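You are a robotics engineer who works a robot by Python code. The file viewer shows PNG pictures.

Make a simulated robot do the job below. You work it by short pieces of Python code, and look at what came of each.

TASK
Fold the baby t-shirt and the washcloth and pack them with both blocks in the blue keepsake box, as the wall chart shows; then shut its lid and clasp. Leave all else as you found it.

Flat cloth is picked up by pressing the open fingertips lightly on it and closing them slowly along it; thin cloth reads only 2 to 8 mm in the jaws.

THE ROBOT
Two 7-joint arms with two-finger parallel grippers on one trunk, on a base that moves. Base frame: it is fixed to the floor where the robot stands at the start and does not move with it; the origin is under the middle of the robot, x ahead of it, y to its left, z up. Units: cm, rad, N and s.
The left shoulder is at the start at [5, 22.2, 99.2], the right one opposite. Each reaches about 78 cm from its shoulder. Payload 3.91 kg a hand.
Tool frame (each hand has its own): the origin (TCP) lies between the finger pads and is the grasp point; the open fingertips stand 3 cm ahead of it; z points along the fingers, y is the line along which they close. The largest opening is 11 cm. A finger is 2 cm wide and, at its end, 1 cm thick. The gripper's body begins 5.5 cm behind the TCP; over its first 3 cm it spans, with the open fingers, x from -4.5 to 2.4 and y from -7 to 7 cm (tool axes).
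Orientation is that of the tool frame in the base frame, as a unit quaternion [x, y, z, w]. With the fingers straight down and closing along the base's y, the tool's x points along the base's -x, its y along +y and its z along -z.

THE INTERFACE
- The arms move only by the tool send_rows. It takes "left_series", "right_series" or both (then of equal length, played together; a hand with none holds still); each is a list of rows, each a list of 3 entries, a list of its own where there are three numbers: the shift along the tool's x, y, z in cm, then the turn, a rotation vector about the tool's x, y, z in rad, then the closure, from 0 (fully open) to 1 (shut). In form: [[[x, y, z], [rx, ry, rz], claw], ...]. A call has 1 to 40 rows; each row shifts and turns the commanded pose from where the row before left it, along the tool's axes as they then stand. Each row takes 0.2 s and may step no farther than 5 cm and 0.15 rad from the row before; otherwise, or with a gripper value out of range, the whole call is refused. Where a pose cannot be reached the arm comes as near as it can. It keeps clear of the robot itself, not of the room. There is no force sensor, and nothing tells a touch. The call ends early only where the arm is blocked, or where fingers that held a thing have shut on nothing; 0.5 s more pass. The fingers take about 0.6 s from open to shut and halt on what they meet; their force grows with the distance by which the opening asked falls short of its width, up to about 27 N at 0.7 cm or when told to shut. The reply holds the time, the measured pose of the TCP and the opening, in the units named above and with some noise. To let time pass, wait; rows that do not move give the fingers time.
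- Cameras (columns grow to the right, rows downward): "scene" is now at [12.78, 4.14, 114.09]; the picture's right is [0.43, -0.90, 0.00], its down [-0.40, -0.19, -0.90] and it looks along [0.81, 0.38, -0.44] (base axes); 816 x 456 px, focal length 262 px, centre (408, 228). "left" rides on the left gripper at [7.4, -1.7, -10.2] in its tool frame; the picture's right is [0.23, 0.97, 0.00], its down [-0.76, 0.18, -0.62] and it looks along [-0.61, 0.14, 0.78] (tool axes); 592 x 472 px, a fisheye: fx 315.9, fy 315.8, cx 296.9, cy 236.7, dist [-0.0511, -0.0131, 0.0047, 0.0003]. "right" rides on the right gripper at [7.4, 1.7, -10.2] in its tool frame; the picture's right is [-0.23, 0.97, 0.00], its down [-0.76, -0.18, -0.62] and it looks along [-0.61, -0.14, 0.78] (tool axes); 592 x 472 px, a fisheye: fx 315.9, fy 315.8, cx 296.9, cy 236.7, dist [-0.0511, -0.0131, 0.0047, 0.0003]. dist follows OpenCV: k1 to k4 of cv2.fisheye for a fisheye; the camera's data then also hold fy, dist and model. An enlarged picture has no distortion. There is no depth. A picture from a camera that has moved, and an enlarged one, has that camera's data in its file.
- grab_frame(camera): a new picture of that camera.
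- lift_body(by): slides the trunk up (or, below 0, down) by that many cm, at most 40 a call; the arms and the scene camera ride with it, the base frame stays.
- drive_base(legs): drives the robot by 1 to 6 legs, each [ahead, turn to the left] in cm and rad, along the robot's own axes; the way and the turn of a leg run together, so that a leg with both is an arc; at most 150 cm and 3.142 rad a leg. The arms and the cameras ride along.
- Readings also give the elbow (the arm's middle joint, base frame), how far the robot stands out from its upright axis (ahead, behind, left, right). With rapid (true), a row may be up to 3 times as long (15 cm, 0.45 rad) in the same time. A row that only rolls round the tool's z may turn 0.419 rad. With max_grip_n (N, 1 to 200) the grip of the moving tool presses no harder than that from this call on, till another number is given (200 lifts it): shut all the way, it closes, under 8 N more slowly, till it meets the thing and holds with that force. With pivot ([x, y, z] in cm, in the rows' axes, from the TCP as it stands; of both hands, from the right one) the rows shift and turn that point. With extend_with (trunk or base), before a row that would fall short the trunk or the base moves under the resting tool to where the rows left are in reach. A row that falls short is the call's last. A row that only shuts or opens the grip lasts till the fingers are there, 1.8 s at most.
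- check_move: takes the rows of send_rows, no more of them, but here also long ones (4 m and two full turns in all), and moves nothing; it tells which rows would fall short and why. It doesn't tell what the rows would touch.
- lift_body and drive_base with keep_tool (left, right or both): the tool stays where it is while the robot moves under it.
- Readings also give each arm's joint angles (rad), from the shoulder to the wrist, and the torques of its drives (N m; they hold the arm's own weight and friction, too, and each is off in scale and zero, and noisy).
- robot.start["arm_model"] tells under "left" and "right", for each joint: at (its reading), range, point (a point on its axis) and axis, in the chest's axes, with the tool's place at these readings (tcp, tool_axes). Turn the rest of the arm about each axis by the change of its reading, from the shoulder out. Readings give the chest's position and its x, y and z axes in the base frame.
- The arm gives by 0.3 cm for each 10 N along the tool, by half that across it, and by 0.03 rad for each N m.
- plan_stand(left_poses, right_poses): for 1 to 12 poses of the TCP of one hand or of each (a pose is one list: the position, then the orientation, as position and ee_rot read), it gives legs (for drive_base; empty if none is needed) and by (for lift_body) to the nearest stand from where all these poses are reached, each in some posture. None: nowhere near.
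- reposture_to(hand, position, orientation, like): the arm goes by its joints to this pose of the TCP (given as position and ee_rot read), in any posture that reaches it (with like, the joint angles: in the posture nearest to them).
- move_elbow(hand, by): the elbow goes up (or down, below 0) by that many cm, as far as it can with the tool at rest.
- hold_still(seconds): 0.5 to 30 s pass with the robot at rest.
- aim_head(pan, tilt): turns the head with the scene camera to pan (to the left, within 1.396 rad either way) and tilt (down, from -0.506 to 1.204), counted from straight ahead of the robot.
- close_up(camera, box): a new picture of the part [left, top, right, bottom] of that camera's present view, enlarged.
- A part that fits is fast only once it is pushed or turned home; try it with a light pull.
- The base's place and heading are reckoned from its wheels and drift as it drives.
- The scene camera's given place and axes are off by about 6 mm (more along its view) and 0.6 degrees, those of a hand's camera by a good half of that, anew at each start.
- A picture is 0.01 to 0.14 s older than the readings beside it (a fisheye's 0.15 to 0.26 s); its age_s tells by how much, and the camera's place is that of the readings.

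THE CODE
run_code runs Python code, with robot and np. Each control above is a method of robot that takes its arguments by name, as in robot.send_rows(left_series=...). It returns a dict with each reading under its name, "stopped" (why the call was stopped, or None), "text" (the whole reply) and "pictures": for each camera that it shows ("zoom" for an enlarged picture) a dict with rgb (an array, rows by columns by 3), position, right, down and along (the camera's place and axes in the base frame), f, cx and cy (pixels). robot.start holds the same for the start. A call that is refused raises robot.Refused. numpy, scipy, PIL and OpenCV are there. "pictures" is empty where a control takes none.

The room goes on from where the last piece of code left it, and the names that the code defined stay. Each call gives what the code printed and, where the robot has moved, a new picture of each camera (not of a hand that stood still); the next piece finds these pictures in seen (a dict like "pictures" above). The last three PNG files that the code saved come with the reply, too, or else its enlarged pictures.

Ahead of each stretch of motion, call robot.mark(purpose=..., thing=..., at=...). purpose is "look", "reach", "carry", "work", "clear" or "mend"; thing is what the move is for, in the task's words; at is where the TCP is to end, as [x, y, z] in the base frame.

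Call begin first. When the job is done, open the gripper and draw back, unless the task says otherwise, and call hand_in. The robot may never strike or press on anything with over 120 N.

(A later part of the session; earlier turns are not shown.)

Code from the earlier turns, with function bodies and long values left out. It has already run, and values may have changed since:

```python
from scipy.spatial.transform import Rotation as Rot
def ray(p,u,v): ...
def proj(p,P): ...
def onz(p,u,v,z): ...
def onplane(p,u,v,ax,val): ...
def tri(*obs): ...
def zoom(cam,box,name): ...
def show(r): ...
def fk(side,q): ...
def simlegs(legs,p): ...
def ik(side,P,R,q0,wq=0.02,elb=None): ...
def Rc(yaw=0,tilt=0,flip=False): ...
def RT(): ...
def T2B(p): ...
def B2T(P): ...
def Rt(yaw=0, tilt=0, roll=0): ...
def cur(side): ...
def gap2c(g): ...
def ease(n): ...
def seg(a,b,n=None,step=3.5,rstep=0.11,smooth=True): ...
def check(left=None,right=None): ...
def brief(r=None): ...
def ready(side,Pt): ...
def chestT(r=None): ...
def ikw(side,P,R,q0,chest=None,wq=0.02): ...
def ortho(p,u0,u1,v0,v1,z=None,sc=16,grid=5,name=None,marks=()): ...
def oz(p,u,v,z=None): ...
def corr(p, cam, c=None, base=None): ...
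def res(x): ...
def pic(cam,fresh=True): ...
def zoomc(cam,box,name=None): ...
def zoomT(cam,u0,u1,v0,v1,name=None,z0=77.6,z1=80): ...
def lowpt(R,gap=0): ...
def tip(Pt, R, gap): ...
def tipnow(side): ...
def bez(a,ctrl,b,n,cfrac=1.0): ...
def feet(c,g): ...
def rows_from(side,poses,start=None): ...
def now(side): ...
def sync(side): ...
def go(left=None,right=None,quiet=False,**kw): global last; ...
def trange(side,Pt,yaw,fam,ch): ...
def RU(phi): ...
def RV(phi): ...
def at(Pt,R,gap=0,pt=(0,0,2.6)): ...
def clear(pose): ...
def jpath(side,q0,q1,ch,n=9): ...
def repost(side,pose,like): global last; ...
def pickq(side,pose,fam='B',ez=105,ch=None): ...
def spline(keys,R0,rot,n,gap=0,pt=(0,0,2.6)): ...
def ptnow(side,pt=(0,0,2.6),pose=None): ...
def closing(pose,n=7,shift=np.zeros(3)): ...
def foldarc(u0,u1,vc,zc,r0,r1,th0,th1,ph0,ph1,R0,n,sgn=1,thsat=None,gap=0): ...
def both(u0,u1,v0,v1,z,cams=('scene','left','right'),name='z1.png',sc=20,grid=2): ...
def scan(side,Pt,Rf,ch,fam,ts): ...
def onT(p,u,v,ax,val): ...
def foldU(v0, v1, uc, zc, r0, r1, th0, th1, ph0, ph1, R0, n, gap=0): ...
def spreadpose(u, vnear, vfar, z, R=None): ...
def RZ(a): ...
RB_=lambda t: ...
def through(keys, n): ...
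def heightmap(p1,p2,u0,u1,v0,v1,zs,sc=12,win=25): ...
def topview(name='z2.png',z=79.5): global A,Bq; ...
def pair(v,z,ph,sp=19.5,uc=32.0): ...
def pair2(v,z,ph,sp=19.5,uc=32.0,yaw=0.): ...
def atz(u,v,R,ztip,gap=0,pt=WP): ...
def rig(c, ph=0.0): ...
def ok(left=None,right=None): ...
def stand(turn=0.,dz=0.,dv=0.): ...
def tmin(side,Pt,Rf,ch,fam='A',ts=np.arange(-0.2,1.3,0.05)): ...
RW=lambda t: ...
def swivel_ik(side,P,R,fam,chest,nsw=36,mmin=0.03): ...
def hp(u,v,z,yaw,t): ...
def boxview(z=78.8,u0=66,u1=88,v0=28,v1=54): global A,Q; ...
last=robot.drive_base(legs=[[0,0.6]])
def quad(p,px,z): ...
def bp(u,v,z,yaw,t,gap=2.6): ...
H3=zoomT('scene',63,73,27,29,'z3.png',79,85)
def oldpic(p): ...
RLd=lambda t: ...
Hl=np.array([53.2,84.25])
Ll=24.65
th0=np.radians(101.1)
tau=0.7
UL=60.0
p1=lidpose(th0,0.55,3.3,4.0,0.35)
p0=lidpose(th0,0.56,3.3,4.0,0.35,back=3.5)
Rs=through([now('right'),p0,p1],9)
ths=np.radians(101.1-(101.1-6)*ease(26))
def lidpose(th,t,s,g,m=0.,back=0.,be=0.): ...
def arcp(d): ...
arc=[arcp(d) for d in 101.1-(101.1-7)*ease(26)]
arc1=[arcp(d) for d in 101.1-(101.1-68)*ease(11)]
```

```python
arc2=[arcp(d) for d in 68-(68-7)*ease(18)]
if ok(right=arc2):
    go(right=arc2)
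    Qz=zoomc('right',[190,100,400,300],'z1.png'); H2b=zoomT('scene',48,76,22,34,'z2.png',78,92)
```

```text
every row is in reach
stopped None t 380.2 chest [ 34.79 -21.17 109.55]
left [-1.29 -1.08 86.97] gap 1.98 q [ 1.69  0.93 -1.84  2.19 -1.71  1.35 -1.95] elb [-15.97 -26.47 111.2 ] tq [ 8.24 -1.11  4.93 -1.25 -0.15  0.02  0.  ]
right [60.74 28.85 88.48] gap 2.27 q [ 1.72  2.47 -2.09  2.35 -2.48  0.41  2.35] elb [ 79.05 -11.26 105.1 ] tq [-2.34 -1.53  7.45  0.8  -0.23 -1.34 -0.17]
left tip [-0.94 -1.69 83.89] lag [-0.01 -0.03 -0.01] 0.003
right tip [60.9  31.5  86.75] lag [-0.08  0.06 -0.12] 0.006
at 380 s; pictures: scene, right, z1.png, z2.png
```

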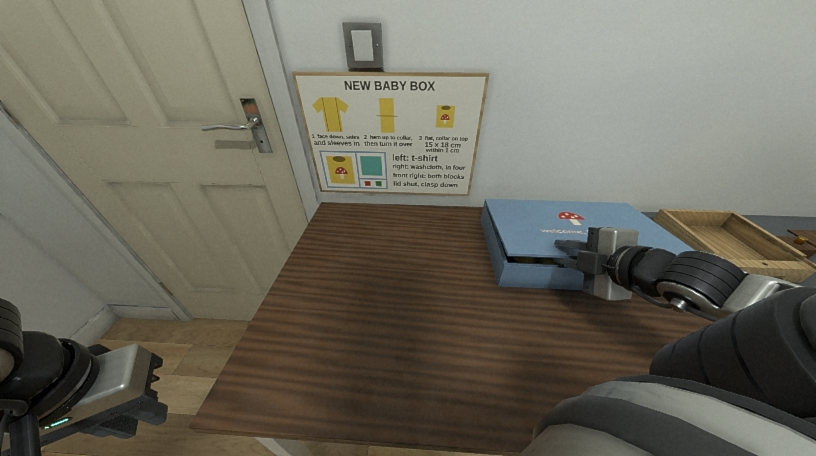

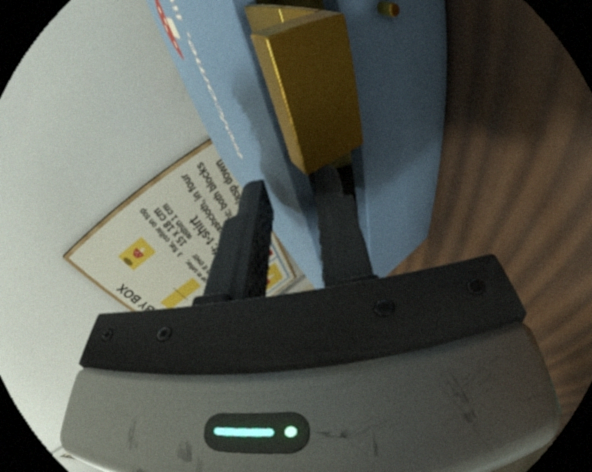

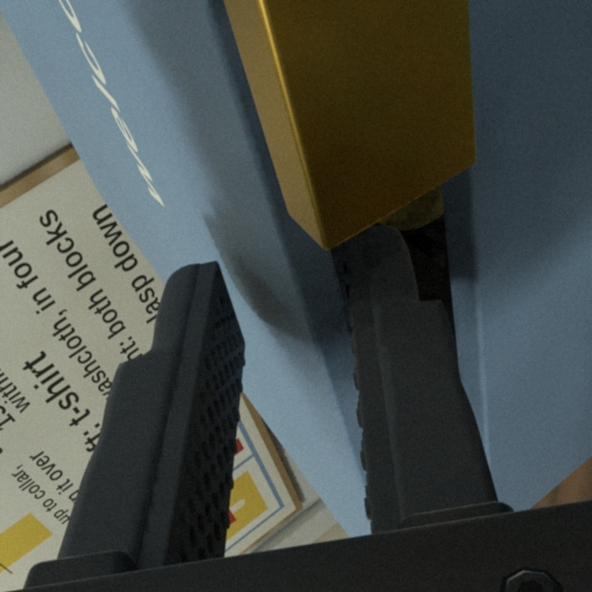

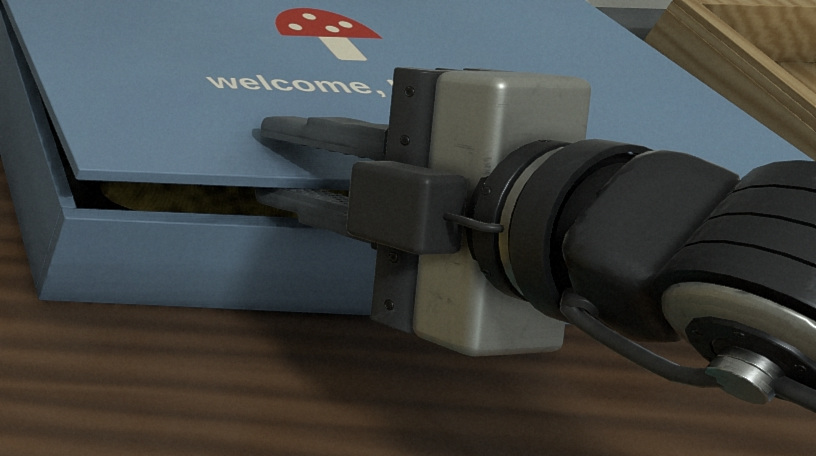

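```python
def endp(d,s,g=2.3):
    P,R,c=lidpose(np.radians(d),1.0,s,g,0,be=0.27); return (P+RT()@[-0.85,0,0],R,c)
a=now('right')
A1=through([a,endp(4.8,1.0),endp(3.3,0.15),endp(1.7,-0.35),endp(0.8,-1.0)],10)
A2=seg(A1[-1],endp(2.0,-3.5),3)
if ok(right=A1+A2):
    robot.mark(purpose='work',thing='lid of the keepsake box',at=list(map(float,A1[-1][0])))
    go(right=A1+A2)
    Qz=zoomc('right',[170,0,470,260],'z1.png'); H2b=zoomT('scene',48,88,22,54,'z2.png',78,88)
```

```text
every row is in reach
stopped None t 383.3 chest [ 34.8  -21.16 109.56]
left [-1.28 -1.08 86.97] gap 1.98 q [ 1.69  0.93 -1.84  2.19 -1.71  1.35 -1.95] elb [-15.99 -26.37 111.2 ] tq [ 8.63 -0.73  5.01 -1.27 -0.15  0.    0.01]
right [60.67 24.36 89.4 ] gap 2.41 q [ 1.47  2.56 -2.05  2.48 -2.86  0.28  2.76] elb [ 78.56 -14.09 111.1 ] tq [-4.05  1.01  5.09  0.49 -0.1  -0.56 -0.17]
left tip [-0.93 -1.68 83.89] lag [-0.   -0.03 -0.01] 0.003
right tip [60.84 27.01 87.68] lag [-0.14  0.35 -0.  ] 0.006
at 383 s; pictures: scene, right, z1.png, z2.png
```

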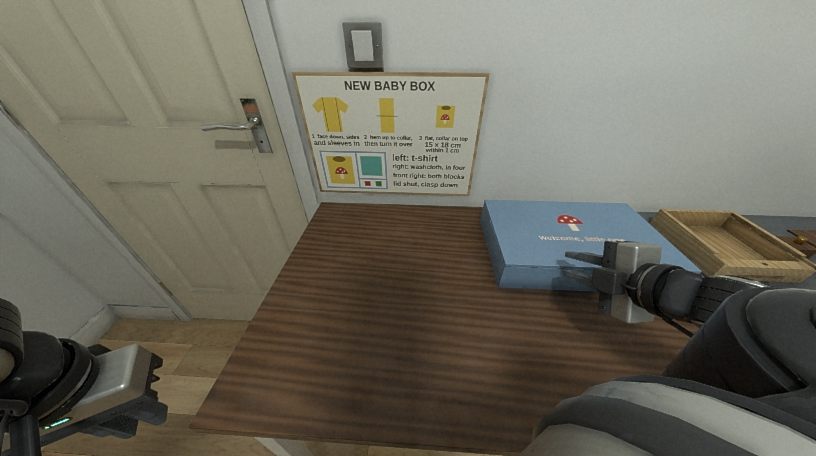

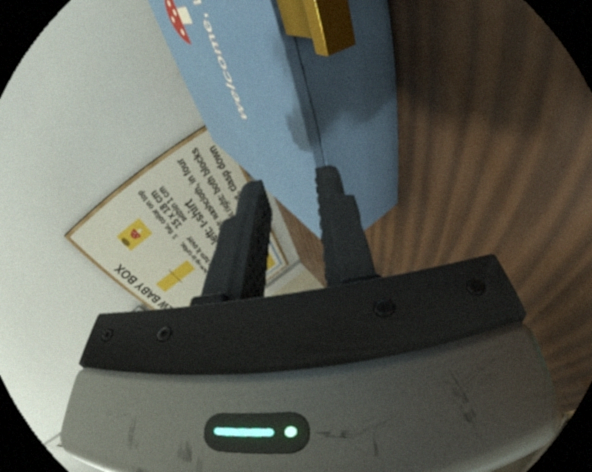

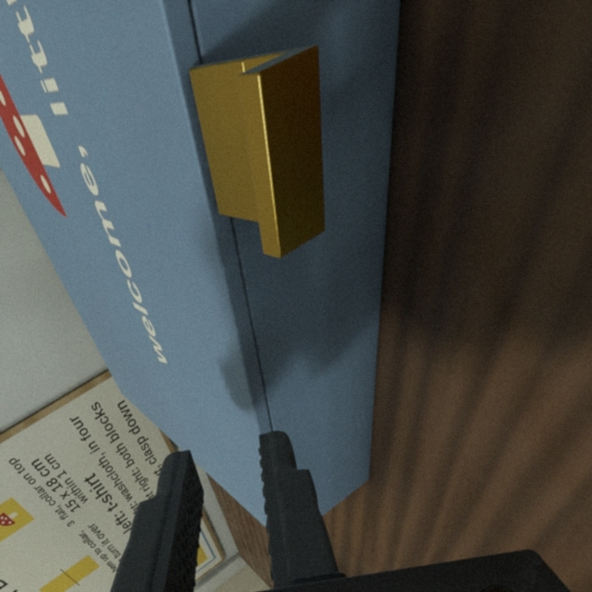

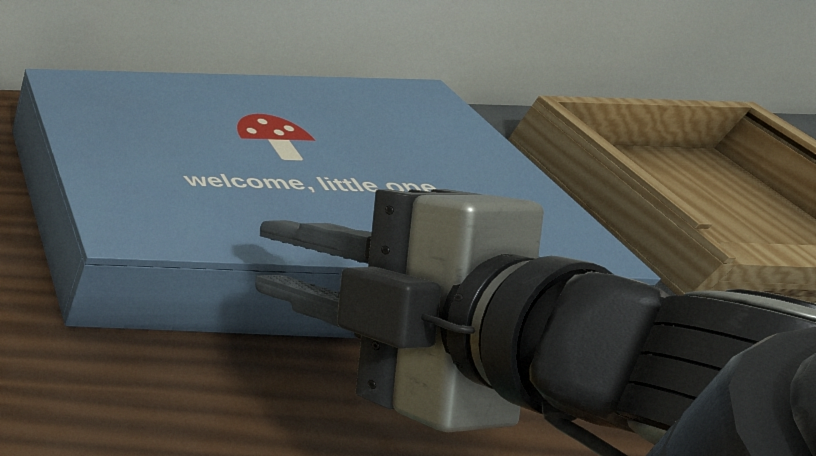

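```python
for nm,px,u_ in (('base L',(218,213),66.5),('junction L',(260,222),66.5),('lip top inner L',(264,254),66.5),('lip top outer L',(281,258),66.5),('end bottom L',(325,230),66.5),('base R',(189,69),69.3),('lip top outer R',(259,71),69.3),('end bottom R',(319,45),69.3)):
    print(nm,onT(Qz,*px,0,u_).round(2))
for px in ((262,370),(232,218),(195,30)): print('seam',onT(Qz,*px,1,28.75).round(2),onT(Qz,*px,2,84.1).round(2))
for px in ((381,300),(399,20)): print('foot',onT(Qz,*px,2,78).round(2))
print(B2T(Qz['position']))
print('stud',onT(H3,384,224,1,28.0),onT(H3,368,204,1,28.45))
```

```text
base L [66.5  28.54 84.98]
junction L [66.5  26.7  84.94]
lip top inner L [66.5  25.15 86.08]
lip top outer L [66.5  24.61 86.04]
end bottom L [66.5  24.68 84.67]
base R [69.3  27.79 85.4 ]
lip top outer R [69.3  24.45 86.17]
end bottom R [69.3  24.32 85.01]
seam [61.04 28.75 84.38] [60.71 29.18 84.1 ]
seam [66.15 28.75 84.42] [65.97 29.25 84.1 ]
seam [69.71 28.75 84.45] [69.68 29.3  84.1 ]
foot [60.84 28.51 78.  ]
foot [68.48 28.58 78.  ]
[70.36 16.9  92.02]
stud [67.81 28.   82.23] [67.76 28.45 82.22]
at 383 s; pictures: none, as the robot has not moved
```

```python
Hh_=np.array([28.4,84.85])
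def hasp(ph,t=0.8,off=0.,be=0.08):
    f=np.array([np.sin(t),-np.cos(t)]); w=np.array([np.cos(t),np.sin(t)])
    Pc=Hh_+3.6*np.array([-np.cos(ph),-np.sin(ph)])+1.25*np.array([-np.sin(ph),np.cos(ph)])
    wv=np.interp(ph,[0,np.pi/2],[-0.35,0.45])
    c=Pc-wv*w-(0.3*abs(np.sin(ph-t))+off)*f
    return at([67.85,c[0],c[1]],RLd(t)@Rot.from_euler('y',-be).as_matrix(),0,(0,0,3))
a=now('right'); h0=hasp(0,0.72); hv=(h0[0]+[0,0,1.5],h0[1],1.0)
A1=bez(a,[a[0]+RT()@[2,0,2.5],hv[0]+[0,0,1.5]],hv,8,cfrac=0.7)
A2=[hasp(ph,np.interp(ph,[0,1.57],[0.72,0.88])) for ph in np.linspace(0,np.radians(78),12)]
for p in A2[::3]+[hasp(np.pi/2,0.88)]: print(ptnow('right',(0,0,3),p),clear(p))
if ok(right=A1+A2+[hasp(np.pi/2,0.88)]):
    robot.mark(purpose='reach',thing='clasp of the keepsake box',at=list(map(float,h0[0])))
    go(right=A1,quiet=True)
    Qz=zoomc('right',[190,80,400,280],'z1.png')
    print(tipnow('right'),last['right_joint angles'])
```

```text
[67.85 24.93 86.48] (np.float64(85.8), np.float64(88.1))
[67.85 24.63 84.9 ] (np.float64(84.2), np.float64(86.1))
[67.85 24.87 83.33] (np.float64(82.6), np.float64(84.1))
[67.85 25.48 82.07] (np.float64(81.3), np.float64(82.5))
[67.85 26.72 81.02] (np.float64(80.2), np.float64(80.9))
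right hand would fall short: row 4 (row 4: joint 2, 5, 7 at its end (1 is at the shoulder); short by 1.4 cm and 0.052 rad; another posture of the arm reaches the last pose; with extend_with the robot looks for a place from which the rows are in reach)
at 383 s; pictures: scene
```

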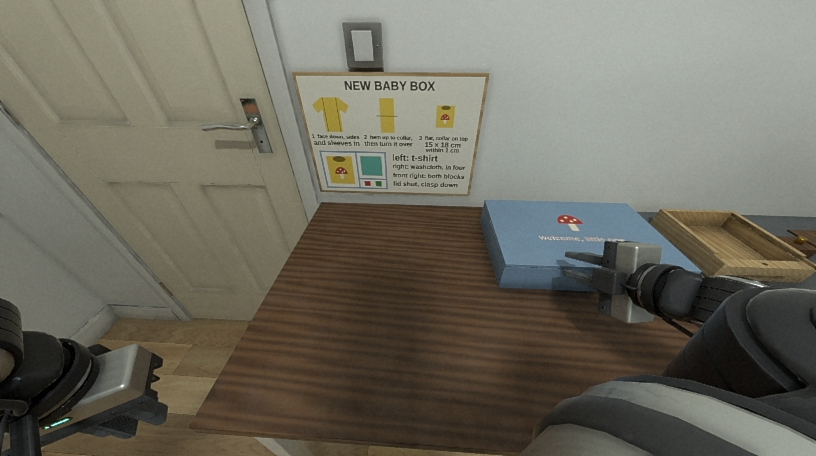

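```python
ch=chestT(); q0=np.array(last['right_joint angles'])
def best(ps):
    o=[x for x in swivel_ik('right',ps[0],ps[1],'A',ch,72,mmin=0.0) if x[1][1]>1.5 and x[1][2]<0]
    return max(o,key=lambda x:x[0]) if o else None
for t in (0.35,0.5,0.65,0.8):
  for ro in (0,-0.8,-np.pi/2):
    out=[]
    for Pt in ([67.85,24.7,88.5],[67.85,24.6,84],[67.85,26.7,81]):
        b=best(at(Pt,RU(t)@Rt(ro,0,0),0,(0,0,3))); out.append(None if b is None else (round(float(b[0]),2),b[1].round(1).tolist()))
    print(t,round(ro,1),out)
```

```text
0.35 0 [(0.17, [1.6, 2.4, -1.6, 2.3, -1.8, 1.3, 0.5]), (0.22, [1.0, 2.3, -1.6, 2.3, -1.8, 0.7, 0.7]), (0.33, [0.6, 2.2, -1.4, 2.2, -1.9, 0.4, 0.9])]
0.35 -0.8 [(0.17, [1.6, 2.4, -1.6, 2.3, -1.8, 1.3, 1.3]), (0.22, [1.0, 2.3, -1.6, 2.3, -1.8, 0.7, 1.5]), (0.33, [0.6, 2.2, -1.4, 2.2, -1.9, 0.4, 1.7])]
0.35 -1.6 [(0.17, [1.6, 2.4, -1.6, 2.3, -1.8, 1.3, 2.1]), (0.22, [1.0, 2.3, -1.6, 2.3, -1.8, 0.7, 2.3]), (0.33, [0.6, 2.2, -1.4, 2.2, -1.9, 0.4, 2.5])]
0.5 0 [(0.07, [1.3, 2.5, -1.6, 2.4, -1.8, 0.8, 0.6]), (0.16, [0.6, 2.4, -1.5, 2.4, -2.5, 0.3, 1.5]), (0.25, [0.6, 2.3, -1.5, 2.3, -2.6, 0.3, 1.5])]
0.5 -0.8 [(0.07, [1.3, 2.5, -1.6, 2.4, -1.8, 0.8, 1.4]), (0.16, [0.6, 2.4, -1.5, 2.4, -2.5, 0.3, 2.3]), (0.25, [0.6, 2.3, -1.5, 2.3, -2.6, 0.3, 2.3])]
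0.5 -1.6 [(0.07, [1.3, 2.5, -1.6, 2.4, -1.8, 0.8, 2.2]), (0.16, [0.7, 2.4, -1.6, 2.4, -2.3, 0.3, 2.8]), (0.25, [0.9, 2.3, -1.7, 2.3, -2.3, 0.5, 2.7])]
0.65 0 [(0.01, [0.8, 2.6, -1.6, 2.4, -2.5, 0.3, 1.4]), (0.11, [0.2, 2.4, -1.5, 2.4, 2.5, 0.5, 2.8]), (0.2, [0.2, 2.2, -1.5, 2.3, 2.6, 0.5, 2.7])]
0.65 -0.8 [(0.01, [0.8, 2.6, -1.6, 2.4, -2.5, 0.3, 2.2]), (0.11, [-0.3, 2.4, -1.3, 2.4, 2.2, 0.8, -2.2]), (0.2, [-0.4, 2.3, -1.2, 2.3, 2.3, 0.8, -2.2])]
0.65 -1.6 [(0.01, [0.8, 2.6, -1.6, 2.4, -2.5, 0.3, 2.9]), (0.11, [-0.3, 2.4, -1.3, 2.4, 2.2, 0.8, -1.4]), (0.2, [-0.4, 2.3, -1.2, 2.3, 2.3, 0.8, -1.5])]
0.8 0 [(0.03, [0.3, 2.5, -1.6, 2.5, 2.3, 0.6, 2.9]), (0.09, [-0.9, 2.5, -1.2, 2.4, 2.3, 1.3, -2.8]), (0.18, [0.3, 2.2, -1.6, 2.3, 2.5, 0.7, 2.7])]
0.8 -0.8 [(0.03, [-0.2, 2.5, -1.5, 2.5, 2.2, 0.9, -2.2]), (0.09, [-0.9, 2.5, -1.2, 2.4, 2.3, 1.3, -2.0]), (0.18, [-0.8, 2.4, -1.1, 2.3, 2.4, 1.2, -2.1])]
0.8 -1.6 [(0.03, [-0.2, 2.5, -1.5, 2.5, 2.2, 0.9, -1.4]), (0.09, [-0.9, 2.5, -1.2, 2.4, 2.3, 1.3, -1.2]), (0.18, [-0.8, 2.4, -1.1, 2.3, 2.4, 1.2, -1.3])]
at 383 s; pictures: none, as the robot has not moved
```

```python
def hasp(ph,t=0.4,over=0.):
    f=np.array([np.sin(t),-np.cos(t)]); w=np.array([np.cos(t),np.sin(t)]); n=np.array([-np.sin(ph),np.cos(ph)])
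    Pc=Hh_+3.55*np.array([-np.cos(ph),-np.sin(ph)])+1.25*n
    c=Pc+(0.5-over)*n-0.5*w+0.5*f
    return at([67.85,c[0],c[1]],RLd(t),0,(0,0,3))
a=now('right'); h0=hasp(0); hv=(h0[0]+[0,0,1.3],h0[1],1.0)
A1=bez(a,[a[0]+RT()@[1.5,1.5,2.5],hv[0]+[0,0,1.8]],hv,11,cfrac=0.7)
A2=[hasp(ph) for ph in np.linspace(0,np.radians(78),12)]
for p in A2[::3]+[hasp(np.pi/2)]: print(ptnow('right',(0,0,3),p),clear(p))
print([clear(p)[0] for p in A1])
if ok(right=A1+A2+[hasp(np.pi/2)]):
    robot.mark(purpose='reach',thing='clasp of the keepsake box',at=list(map(float,h0[0])))
    go(right=A1,quiet=True)
    Qz=zoomc('right',[190,80,400,280],'z1.png'); H2b=zoomT('scene',60,76,22,32,'z2.png',78,92)
    print(tipnow('right'),last['right_joint angles'])
```

```text
[67.85 24.58 85.94] (np.float64(85.6), np.float64(91.0))
[67.85 24.19 84.54] (np.float64(84.1), np.float64(89.6))
[67.85 24.34 83.08] (np.float64(82.7), np.float64(88.2))
[67.85 25.   81.78] (np.float64(81.4), np.float64(86.9))
[67.85 26.38 80.64] (np.float64(80.3), np.float64(85.7))
[np.float64(86.3), np.float64(86.8), np.float64(87.3), np.float64(87.7), np.float64(88.0), np.float64(88.1), np.float64(88.1), np.float64(87.8), np.float64(87.5), np.float64(87.1), np.float64(86.9)]
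every row is in reach
[67.81 24.61 87.16] [0.492, 2.492, -1.356, 2.321, -1.637, 0.314, 2.311]
at 386 s; pictures: scene, right, z1.png, z2.png
```

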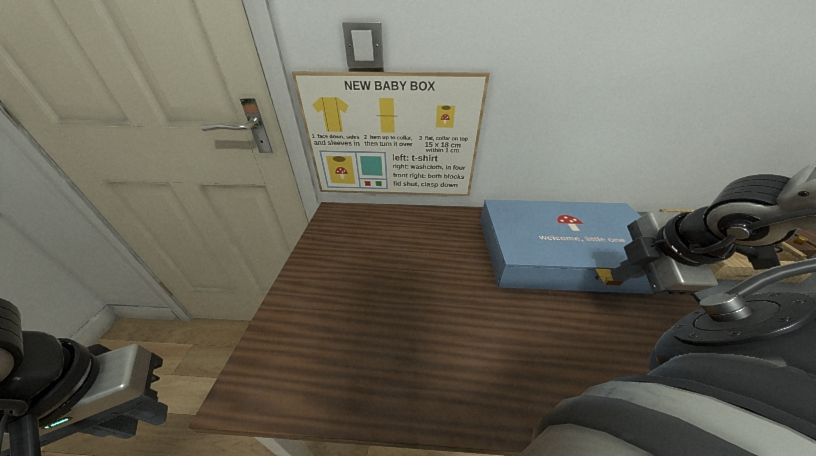

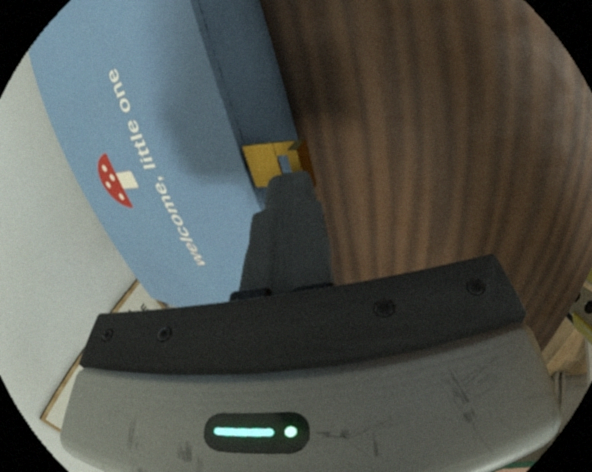

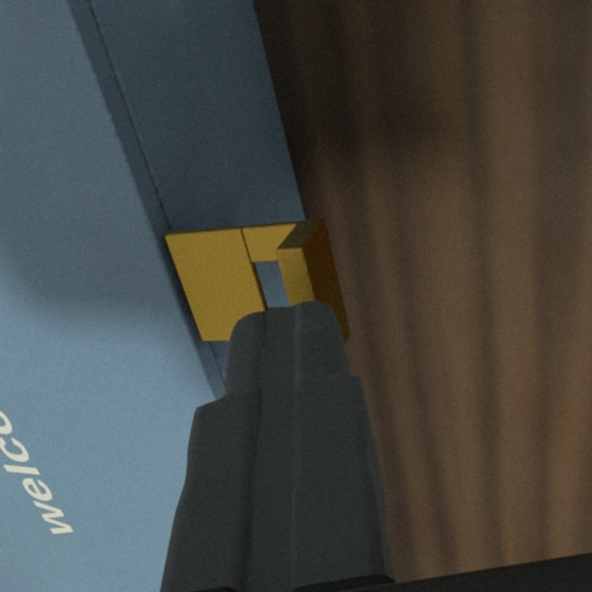

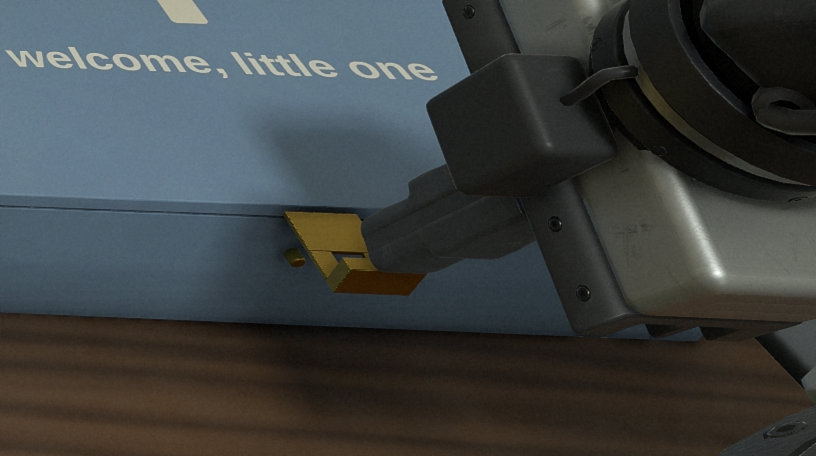

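```python
for nm,px in (('base',(165,234)),('lip top inner',(277,249)),('lip top outer',(303,248)),('end bottom',(324,218)),('junction',(297,224))): print(nm,onT(Qz,*px,0,69.25).round(2))
Rs=seg(now('right'),A2[0],2,smooth=False)+A2[1:]
robot.mark(purpose='work',thing='clasp of the keepsake box',at=list(map(float,hasp(np.pi/2)[0])))
go(right=Rs)
Qz=zoomc('right',[190,80,400,280],'z1.png'); H2b=zoomT('scene',60,76,22,32,'z2.png',78,88)
```

```text
base [69.25 28.53 84.62]
lip top inner [69.25 25.14 85.71]
lip top outer [69.25 24.55 85.73]
end bottom [69.25 24.65 84.34]
junction [69.25 25.19 84.55]
stopped None t 389.1 chest [ 34.8  -21.16 109.52]
left [-1.29 -1.08 86.97] gap 1.98 q [ 1.69  0.93 -1.84  2.19 -1.71  1.35 -1.95] elb [-15.97 -26.47 111.2 ] tq [ 8.66 -0.92  4.94 -1.38 -0.13  0.05  0.02]
right [67.8  24.56 83.77] gap 0.0 q [ 0.65  2.26 -1.52  2.24 -2.09  0.41  2.65] elb [ 76.24   0.63 123.4 ] tq [ 0.03  6.22  4.16 -2.15 -0.22 -0.1  -0.1 ]
left tip [-0.94 -1.69 83.89] lag [-0.01 -0.03 -0.01] 0.003
right tip [67.8  25.73 81.01] lag [-0.05  0.04 -0.08] 0.002
at 389 s; pictures: scene, right, z1.png, z2.png
```

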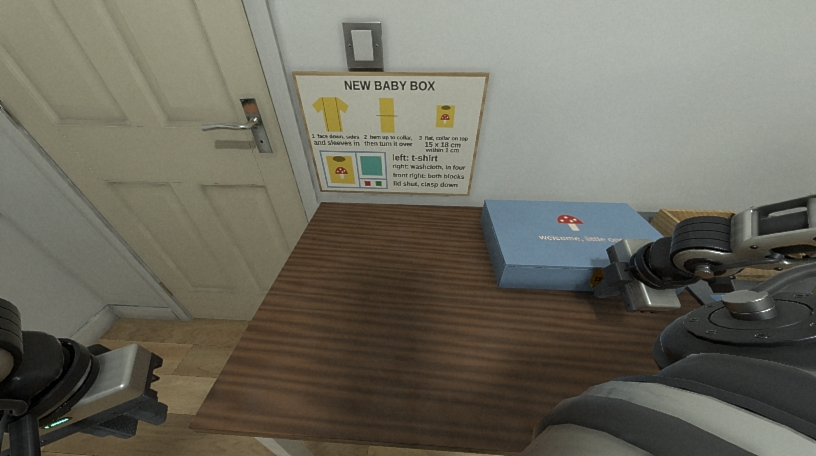

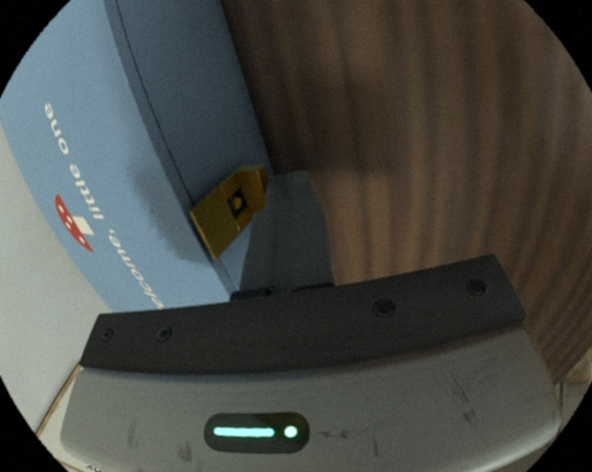

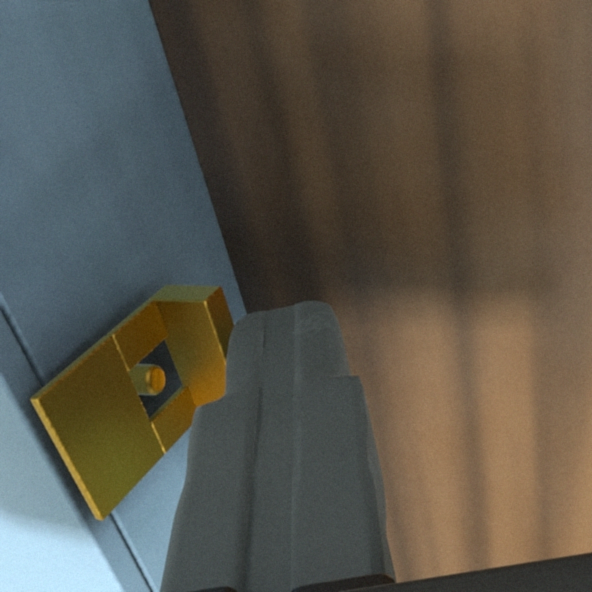

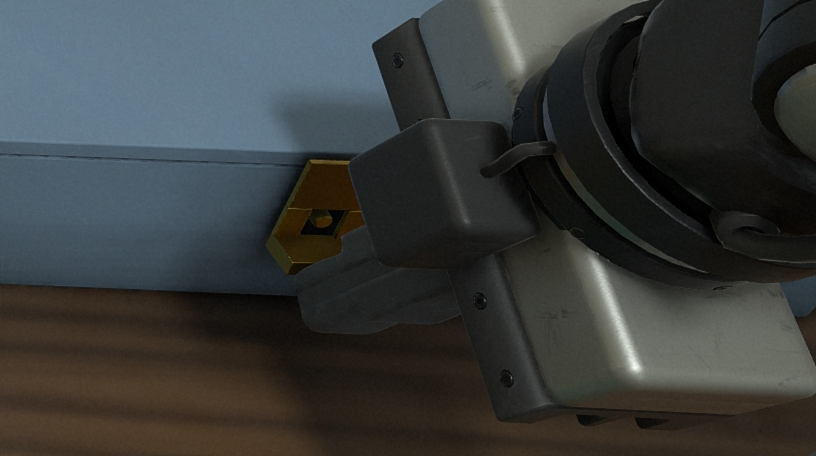

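```python
def hmeas(p,base,tipp):
    b=onT(p,*base,0,69.25); t_=onT(p,*tipp,0,69.25); print(b.round(2),t_.round(2),np.degrees(np.arctan2(b[2]-t_[2],b[1]-t_[1])))
hmeas(Qz,(33,401),(152,301))
h1=hasp(np.pi/2,over=0.25); h1=(h1[0]+[0,0,0.1],h1[1],1.0)
go(right=seg(now('right'),h1,4,smooth=False))
Qz=zoomc('right',[170,110,320,260],'z1.png'); H2b=zoomT('scene',60,76,22,32,'z2.png',78,88)
```

```text
[69.25 28.44 84.88] [69.25 28.07 81.59] 83.72585935199915
stopped None t 390.1 chest [ 34.79 -21.18 109.52]
left [-1.29 -1.09 86.97] gap 1.98 q [ 1.69  0.93 -1.84  2.19 -1.71  1.35 -1.95] elb [-15.97 -26.47 111.2 ] tq [ 8.43 -1.    5.05 -1.43 -0.1   0.06  0.01]
right [67.79 25.3  83.43] gap 0.0 q [ 0.64  2.23 -1.5   2.22 -2.07  0.42  2.63] elb [ 76.31   1.36 123.  ] tq [ 0.89  6.44  6.38 -3.24 -0.38 -0.68 -0.14]
left tip [-0.94 -1.7  83.89] lag [-0.01 -0.04 -0.01] 0.003
right tip [67.8  26.46 80.67] lag [-0.06 -0.17 -0.08] 0.003
at 390 s; pictures: scene, right, z1.png, z2.png
```

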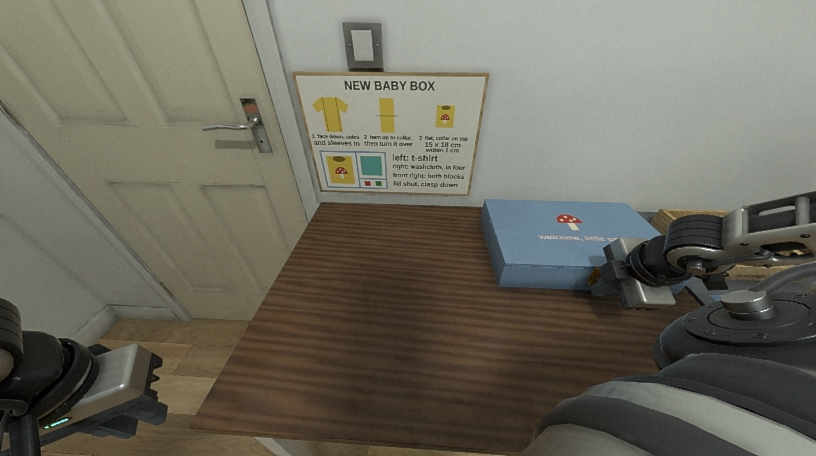

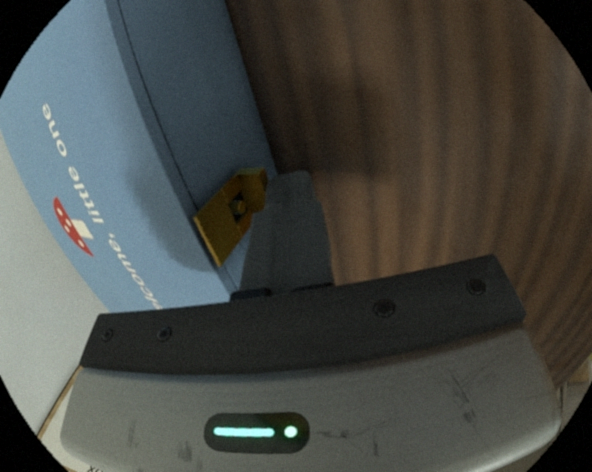

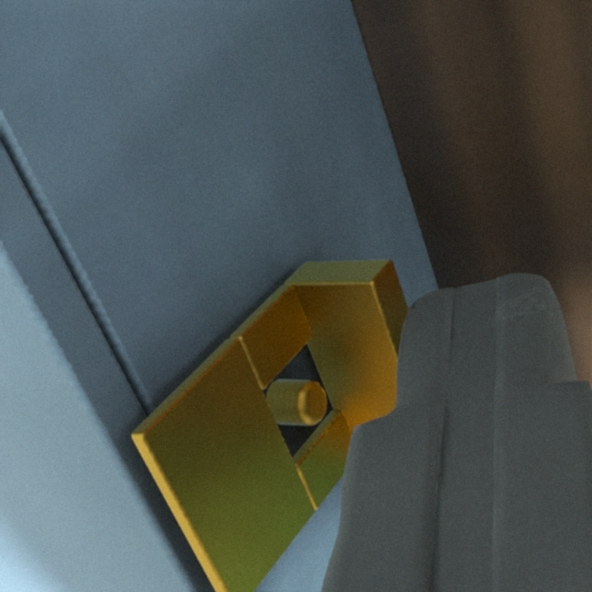

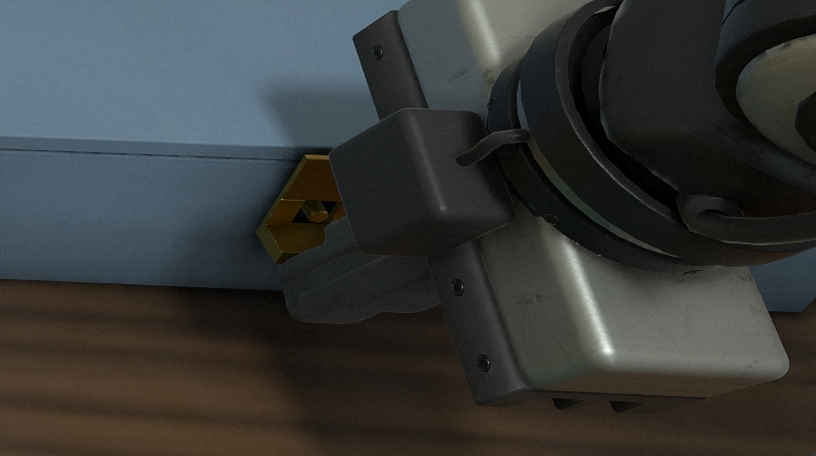

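```python
hmeas(Qz,(133,435),(292,285))
a=now('right')
def rp(u,v,z,t,g): return at([u,v,z],RLd(t),g,(0,0,3))
Rs=through([a,rp(67.9,24.9,81.8,0.38,0),rp(68.5,24,88,0.3,3),rp(72,24,97,0.15,9)],12)
Rs[-1]=(Rs[-1][0],Rs[-1][1],0.0)
if ok(right=Rs):
    robot.mark(purpose='clear',thing='keepsake box',at=list(map(float,Rs[-1][0])))
    go(right=Rs)
    Qz=zoomc('right',[190,80,400,280],'z1.png'); H2b=zoomT('scene',62,74,26,30,'z2.png',78,86); H2c=zoomT('scene',46,120,24,60,'z3.png',78,86)
```

```text
[69.25 28.72 84.84] [69.25 28.58 81.56] 87.62308483851567
every row is in reach
stopped None t 393.0 chest [ 34.79 -21.16 109.53]
left [-1.29 -1.08 86.96] gap 1.98 q [ 1.69  0.93 -1.84  2.19 -1.71  1.35 -1.95] elb [-15.97 -26.47 111.2 ] tq [ 8.96 -0.82  5.16 -1.11 -0.11  0.04  0.03]
right [71.96 23.64 99.91] gap 11.02 q [ 0.87  2.49 -1.12  2.02 -1.12  1.18  1.78] elb [ 75.85  -7.17 124.7 ] tq [-2.81  5.8   6.93 -4.06  0.   -0.14 -0.17]
left tip [-0.93 -1.69 83.88] lag [-0.01 -0.03 -0.02] 0.004
right tip [71.97 24.09 96.94] lag [-0.04  0.09 -0.06] 0.003
at 393 s; pictures: scene, right, z1.png, z2.png, z3.png
```

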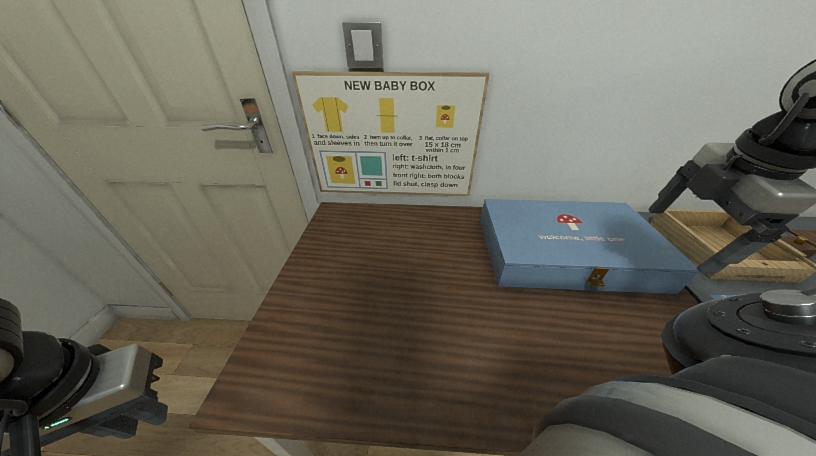

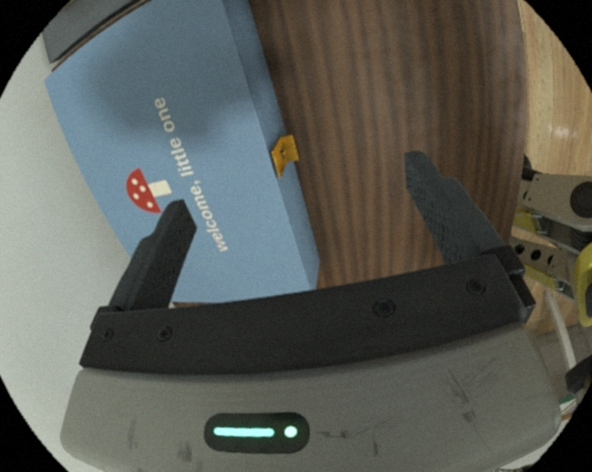

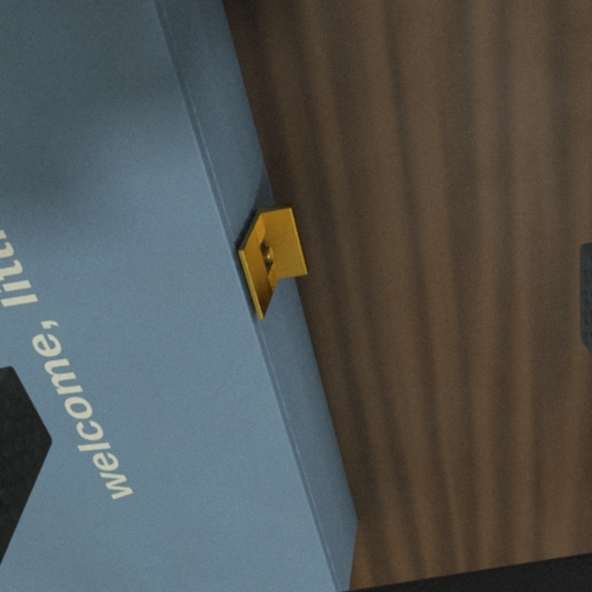

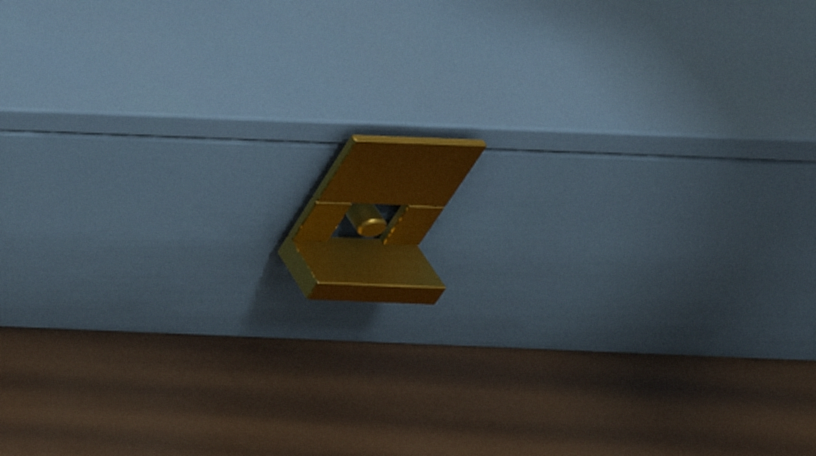

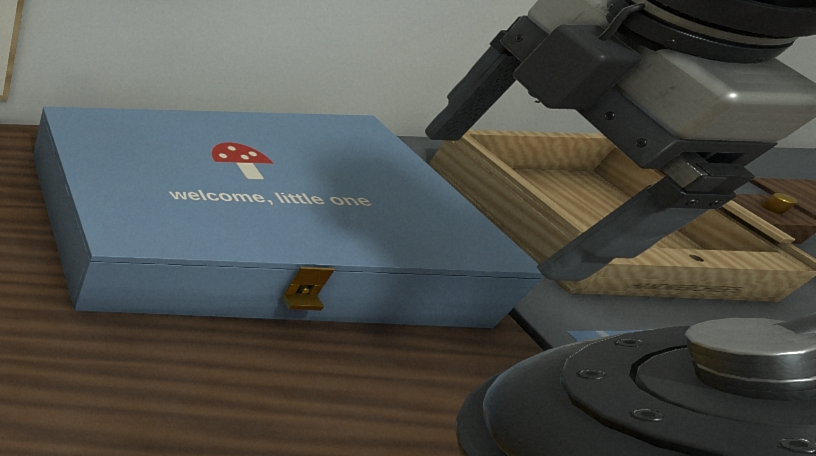

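```python
for px in ((353,138),(296,243)): print('scene',onT(H2b,*px,0,66.5).round(2))
hmeas(Qz,(242,251),(260,212))
print('box front-left foot',oz(H2c,77,309,78).round(2),'front-right foot',oz(H2c,494,328,78).round(2))
a=now('left')
robot.mark(purpose='clear',thing='keepsake box',at=list(map(float,a[0])))
go(left=[(a[0],a[1],0.4),(a[0],a[1],0.0)])
```

```text
scene [66.5  28.36 84.7 ]
scene [66.5  28.14 81.51]
[69.25 28.46 84.99] [69.25 28.47 81.5 ] 90.21120356394532
box front-left foot [49.25 28.5  78.  ] front-right foot [86.18 28.38 78.  ]
stopped None t 394.5 chest [ 34.8  -21.15 109.53]
left [-1.3  -0.97 86.97] gap 10.98 q [ 1.69  0.93 -1.84  2.18 -1.71  1.35 -1.95] elb [-15.99 -26.37 111.2 ] tq [ 8.06 -1.33  5.3  -1.37 -0.06  0.   -0.01]
right [71.97 23.64 99.9 ] gap 11.02 q [ 0.87  2.49 -1.12  2.02 -1.12  1.18  1.78] elb [ 75.85  -7.17 124.7 ] tq [-2.19  5.2   6.55 -3.84 -0.04 -0.15 -0.13]
left tip [-0.95 -1.58 83.89] lag [-0.02  0.08 -0.01] 0.003
right tip [71.98 24.09 96.93] lag [-0.03  0.09 -0.07] 0.003
at 395 s; pictures: scene, left
```

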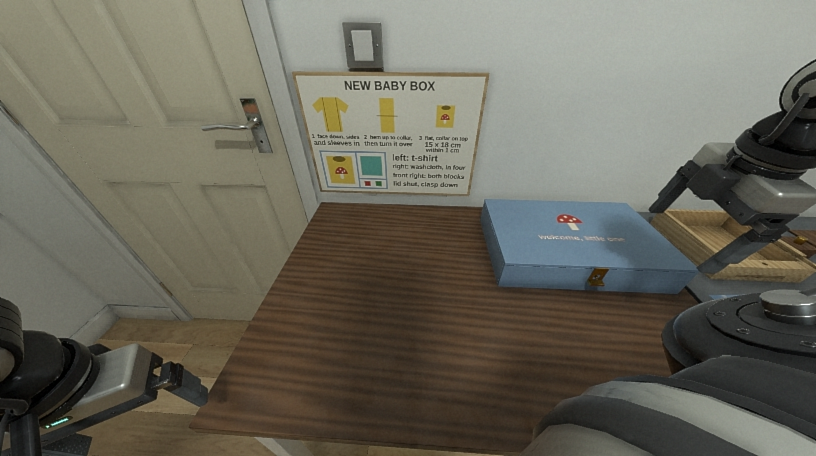

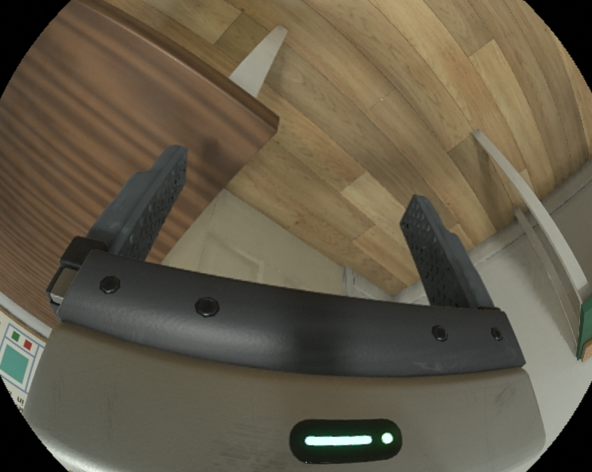

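Request:
hand_in()

```text
Handed in.
```

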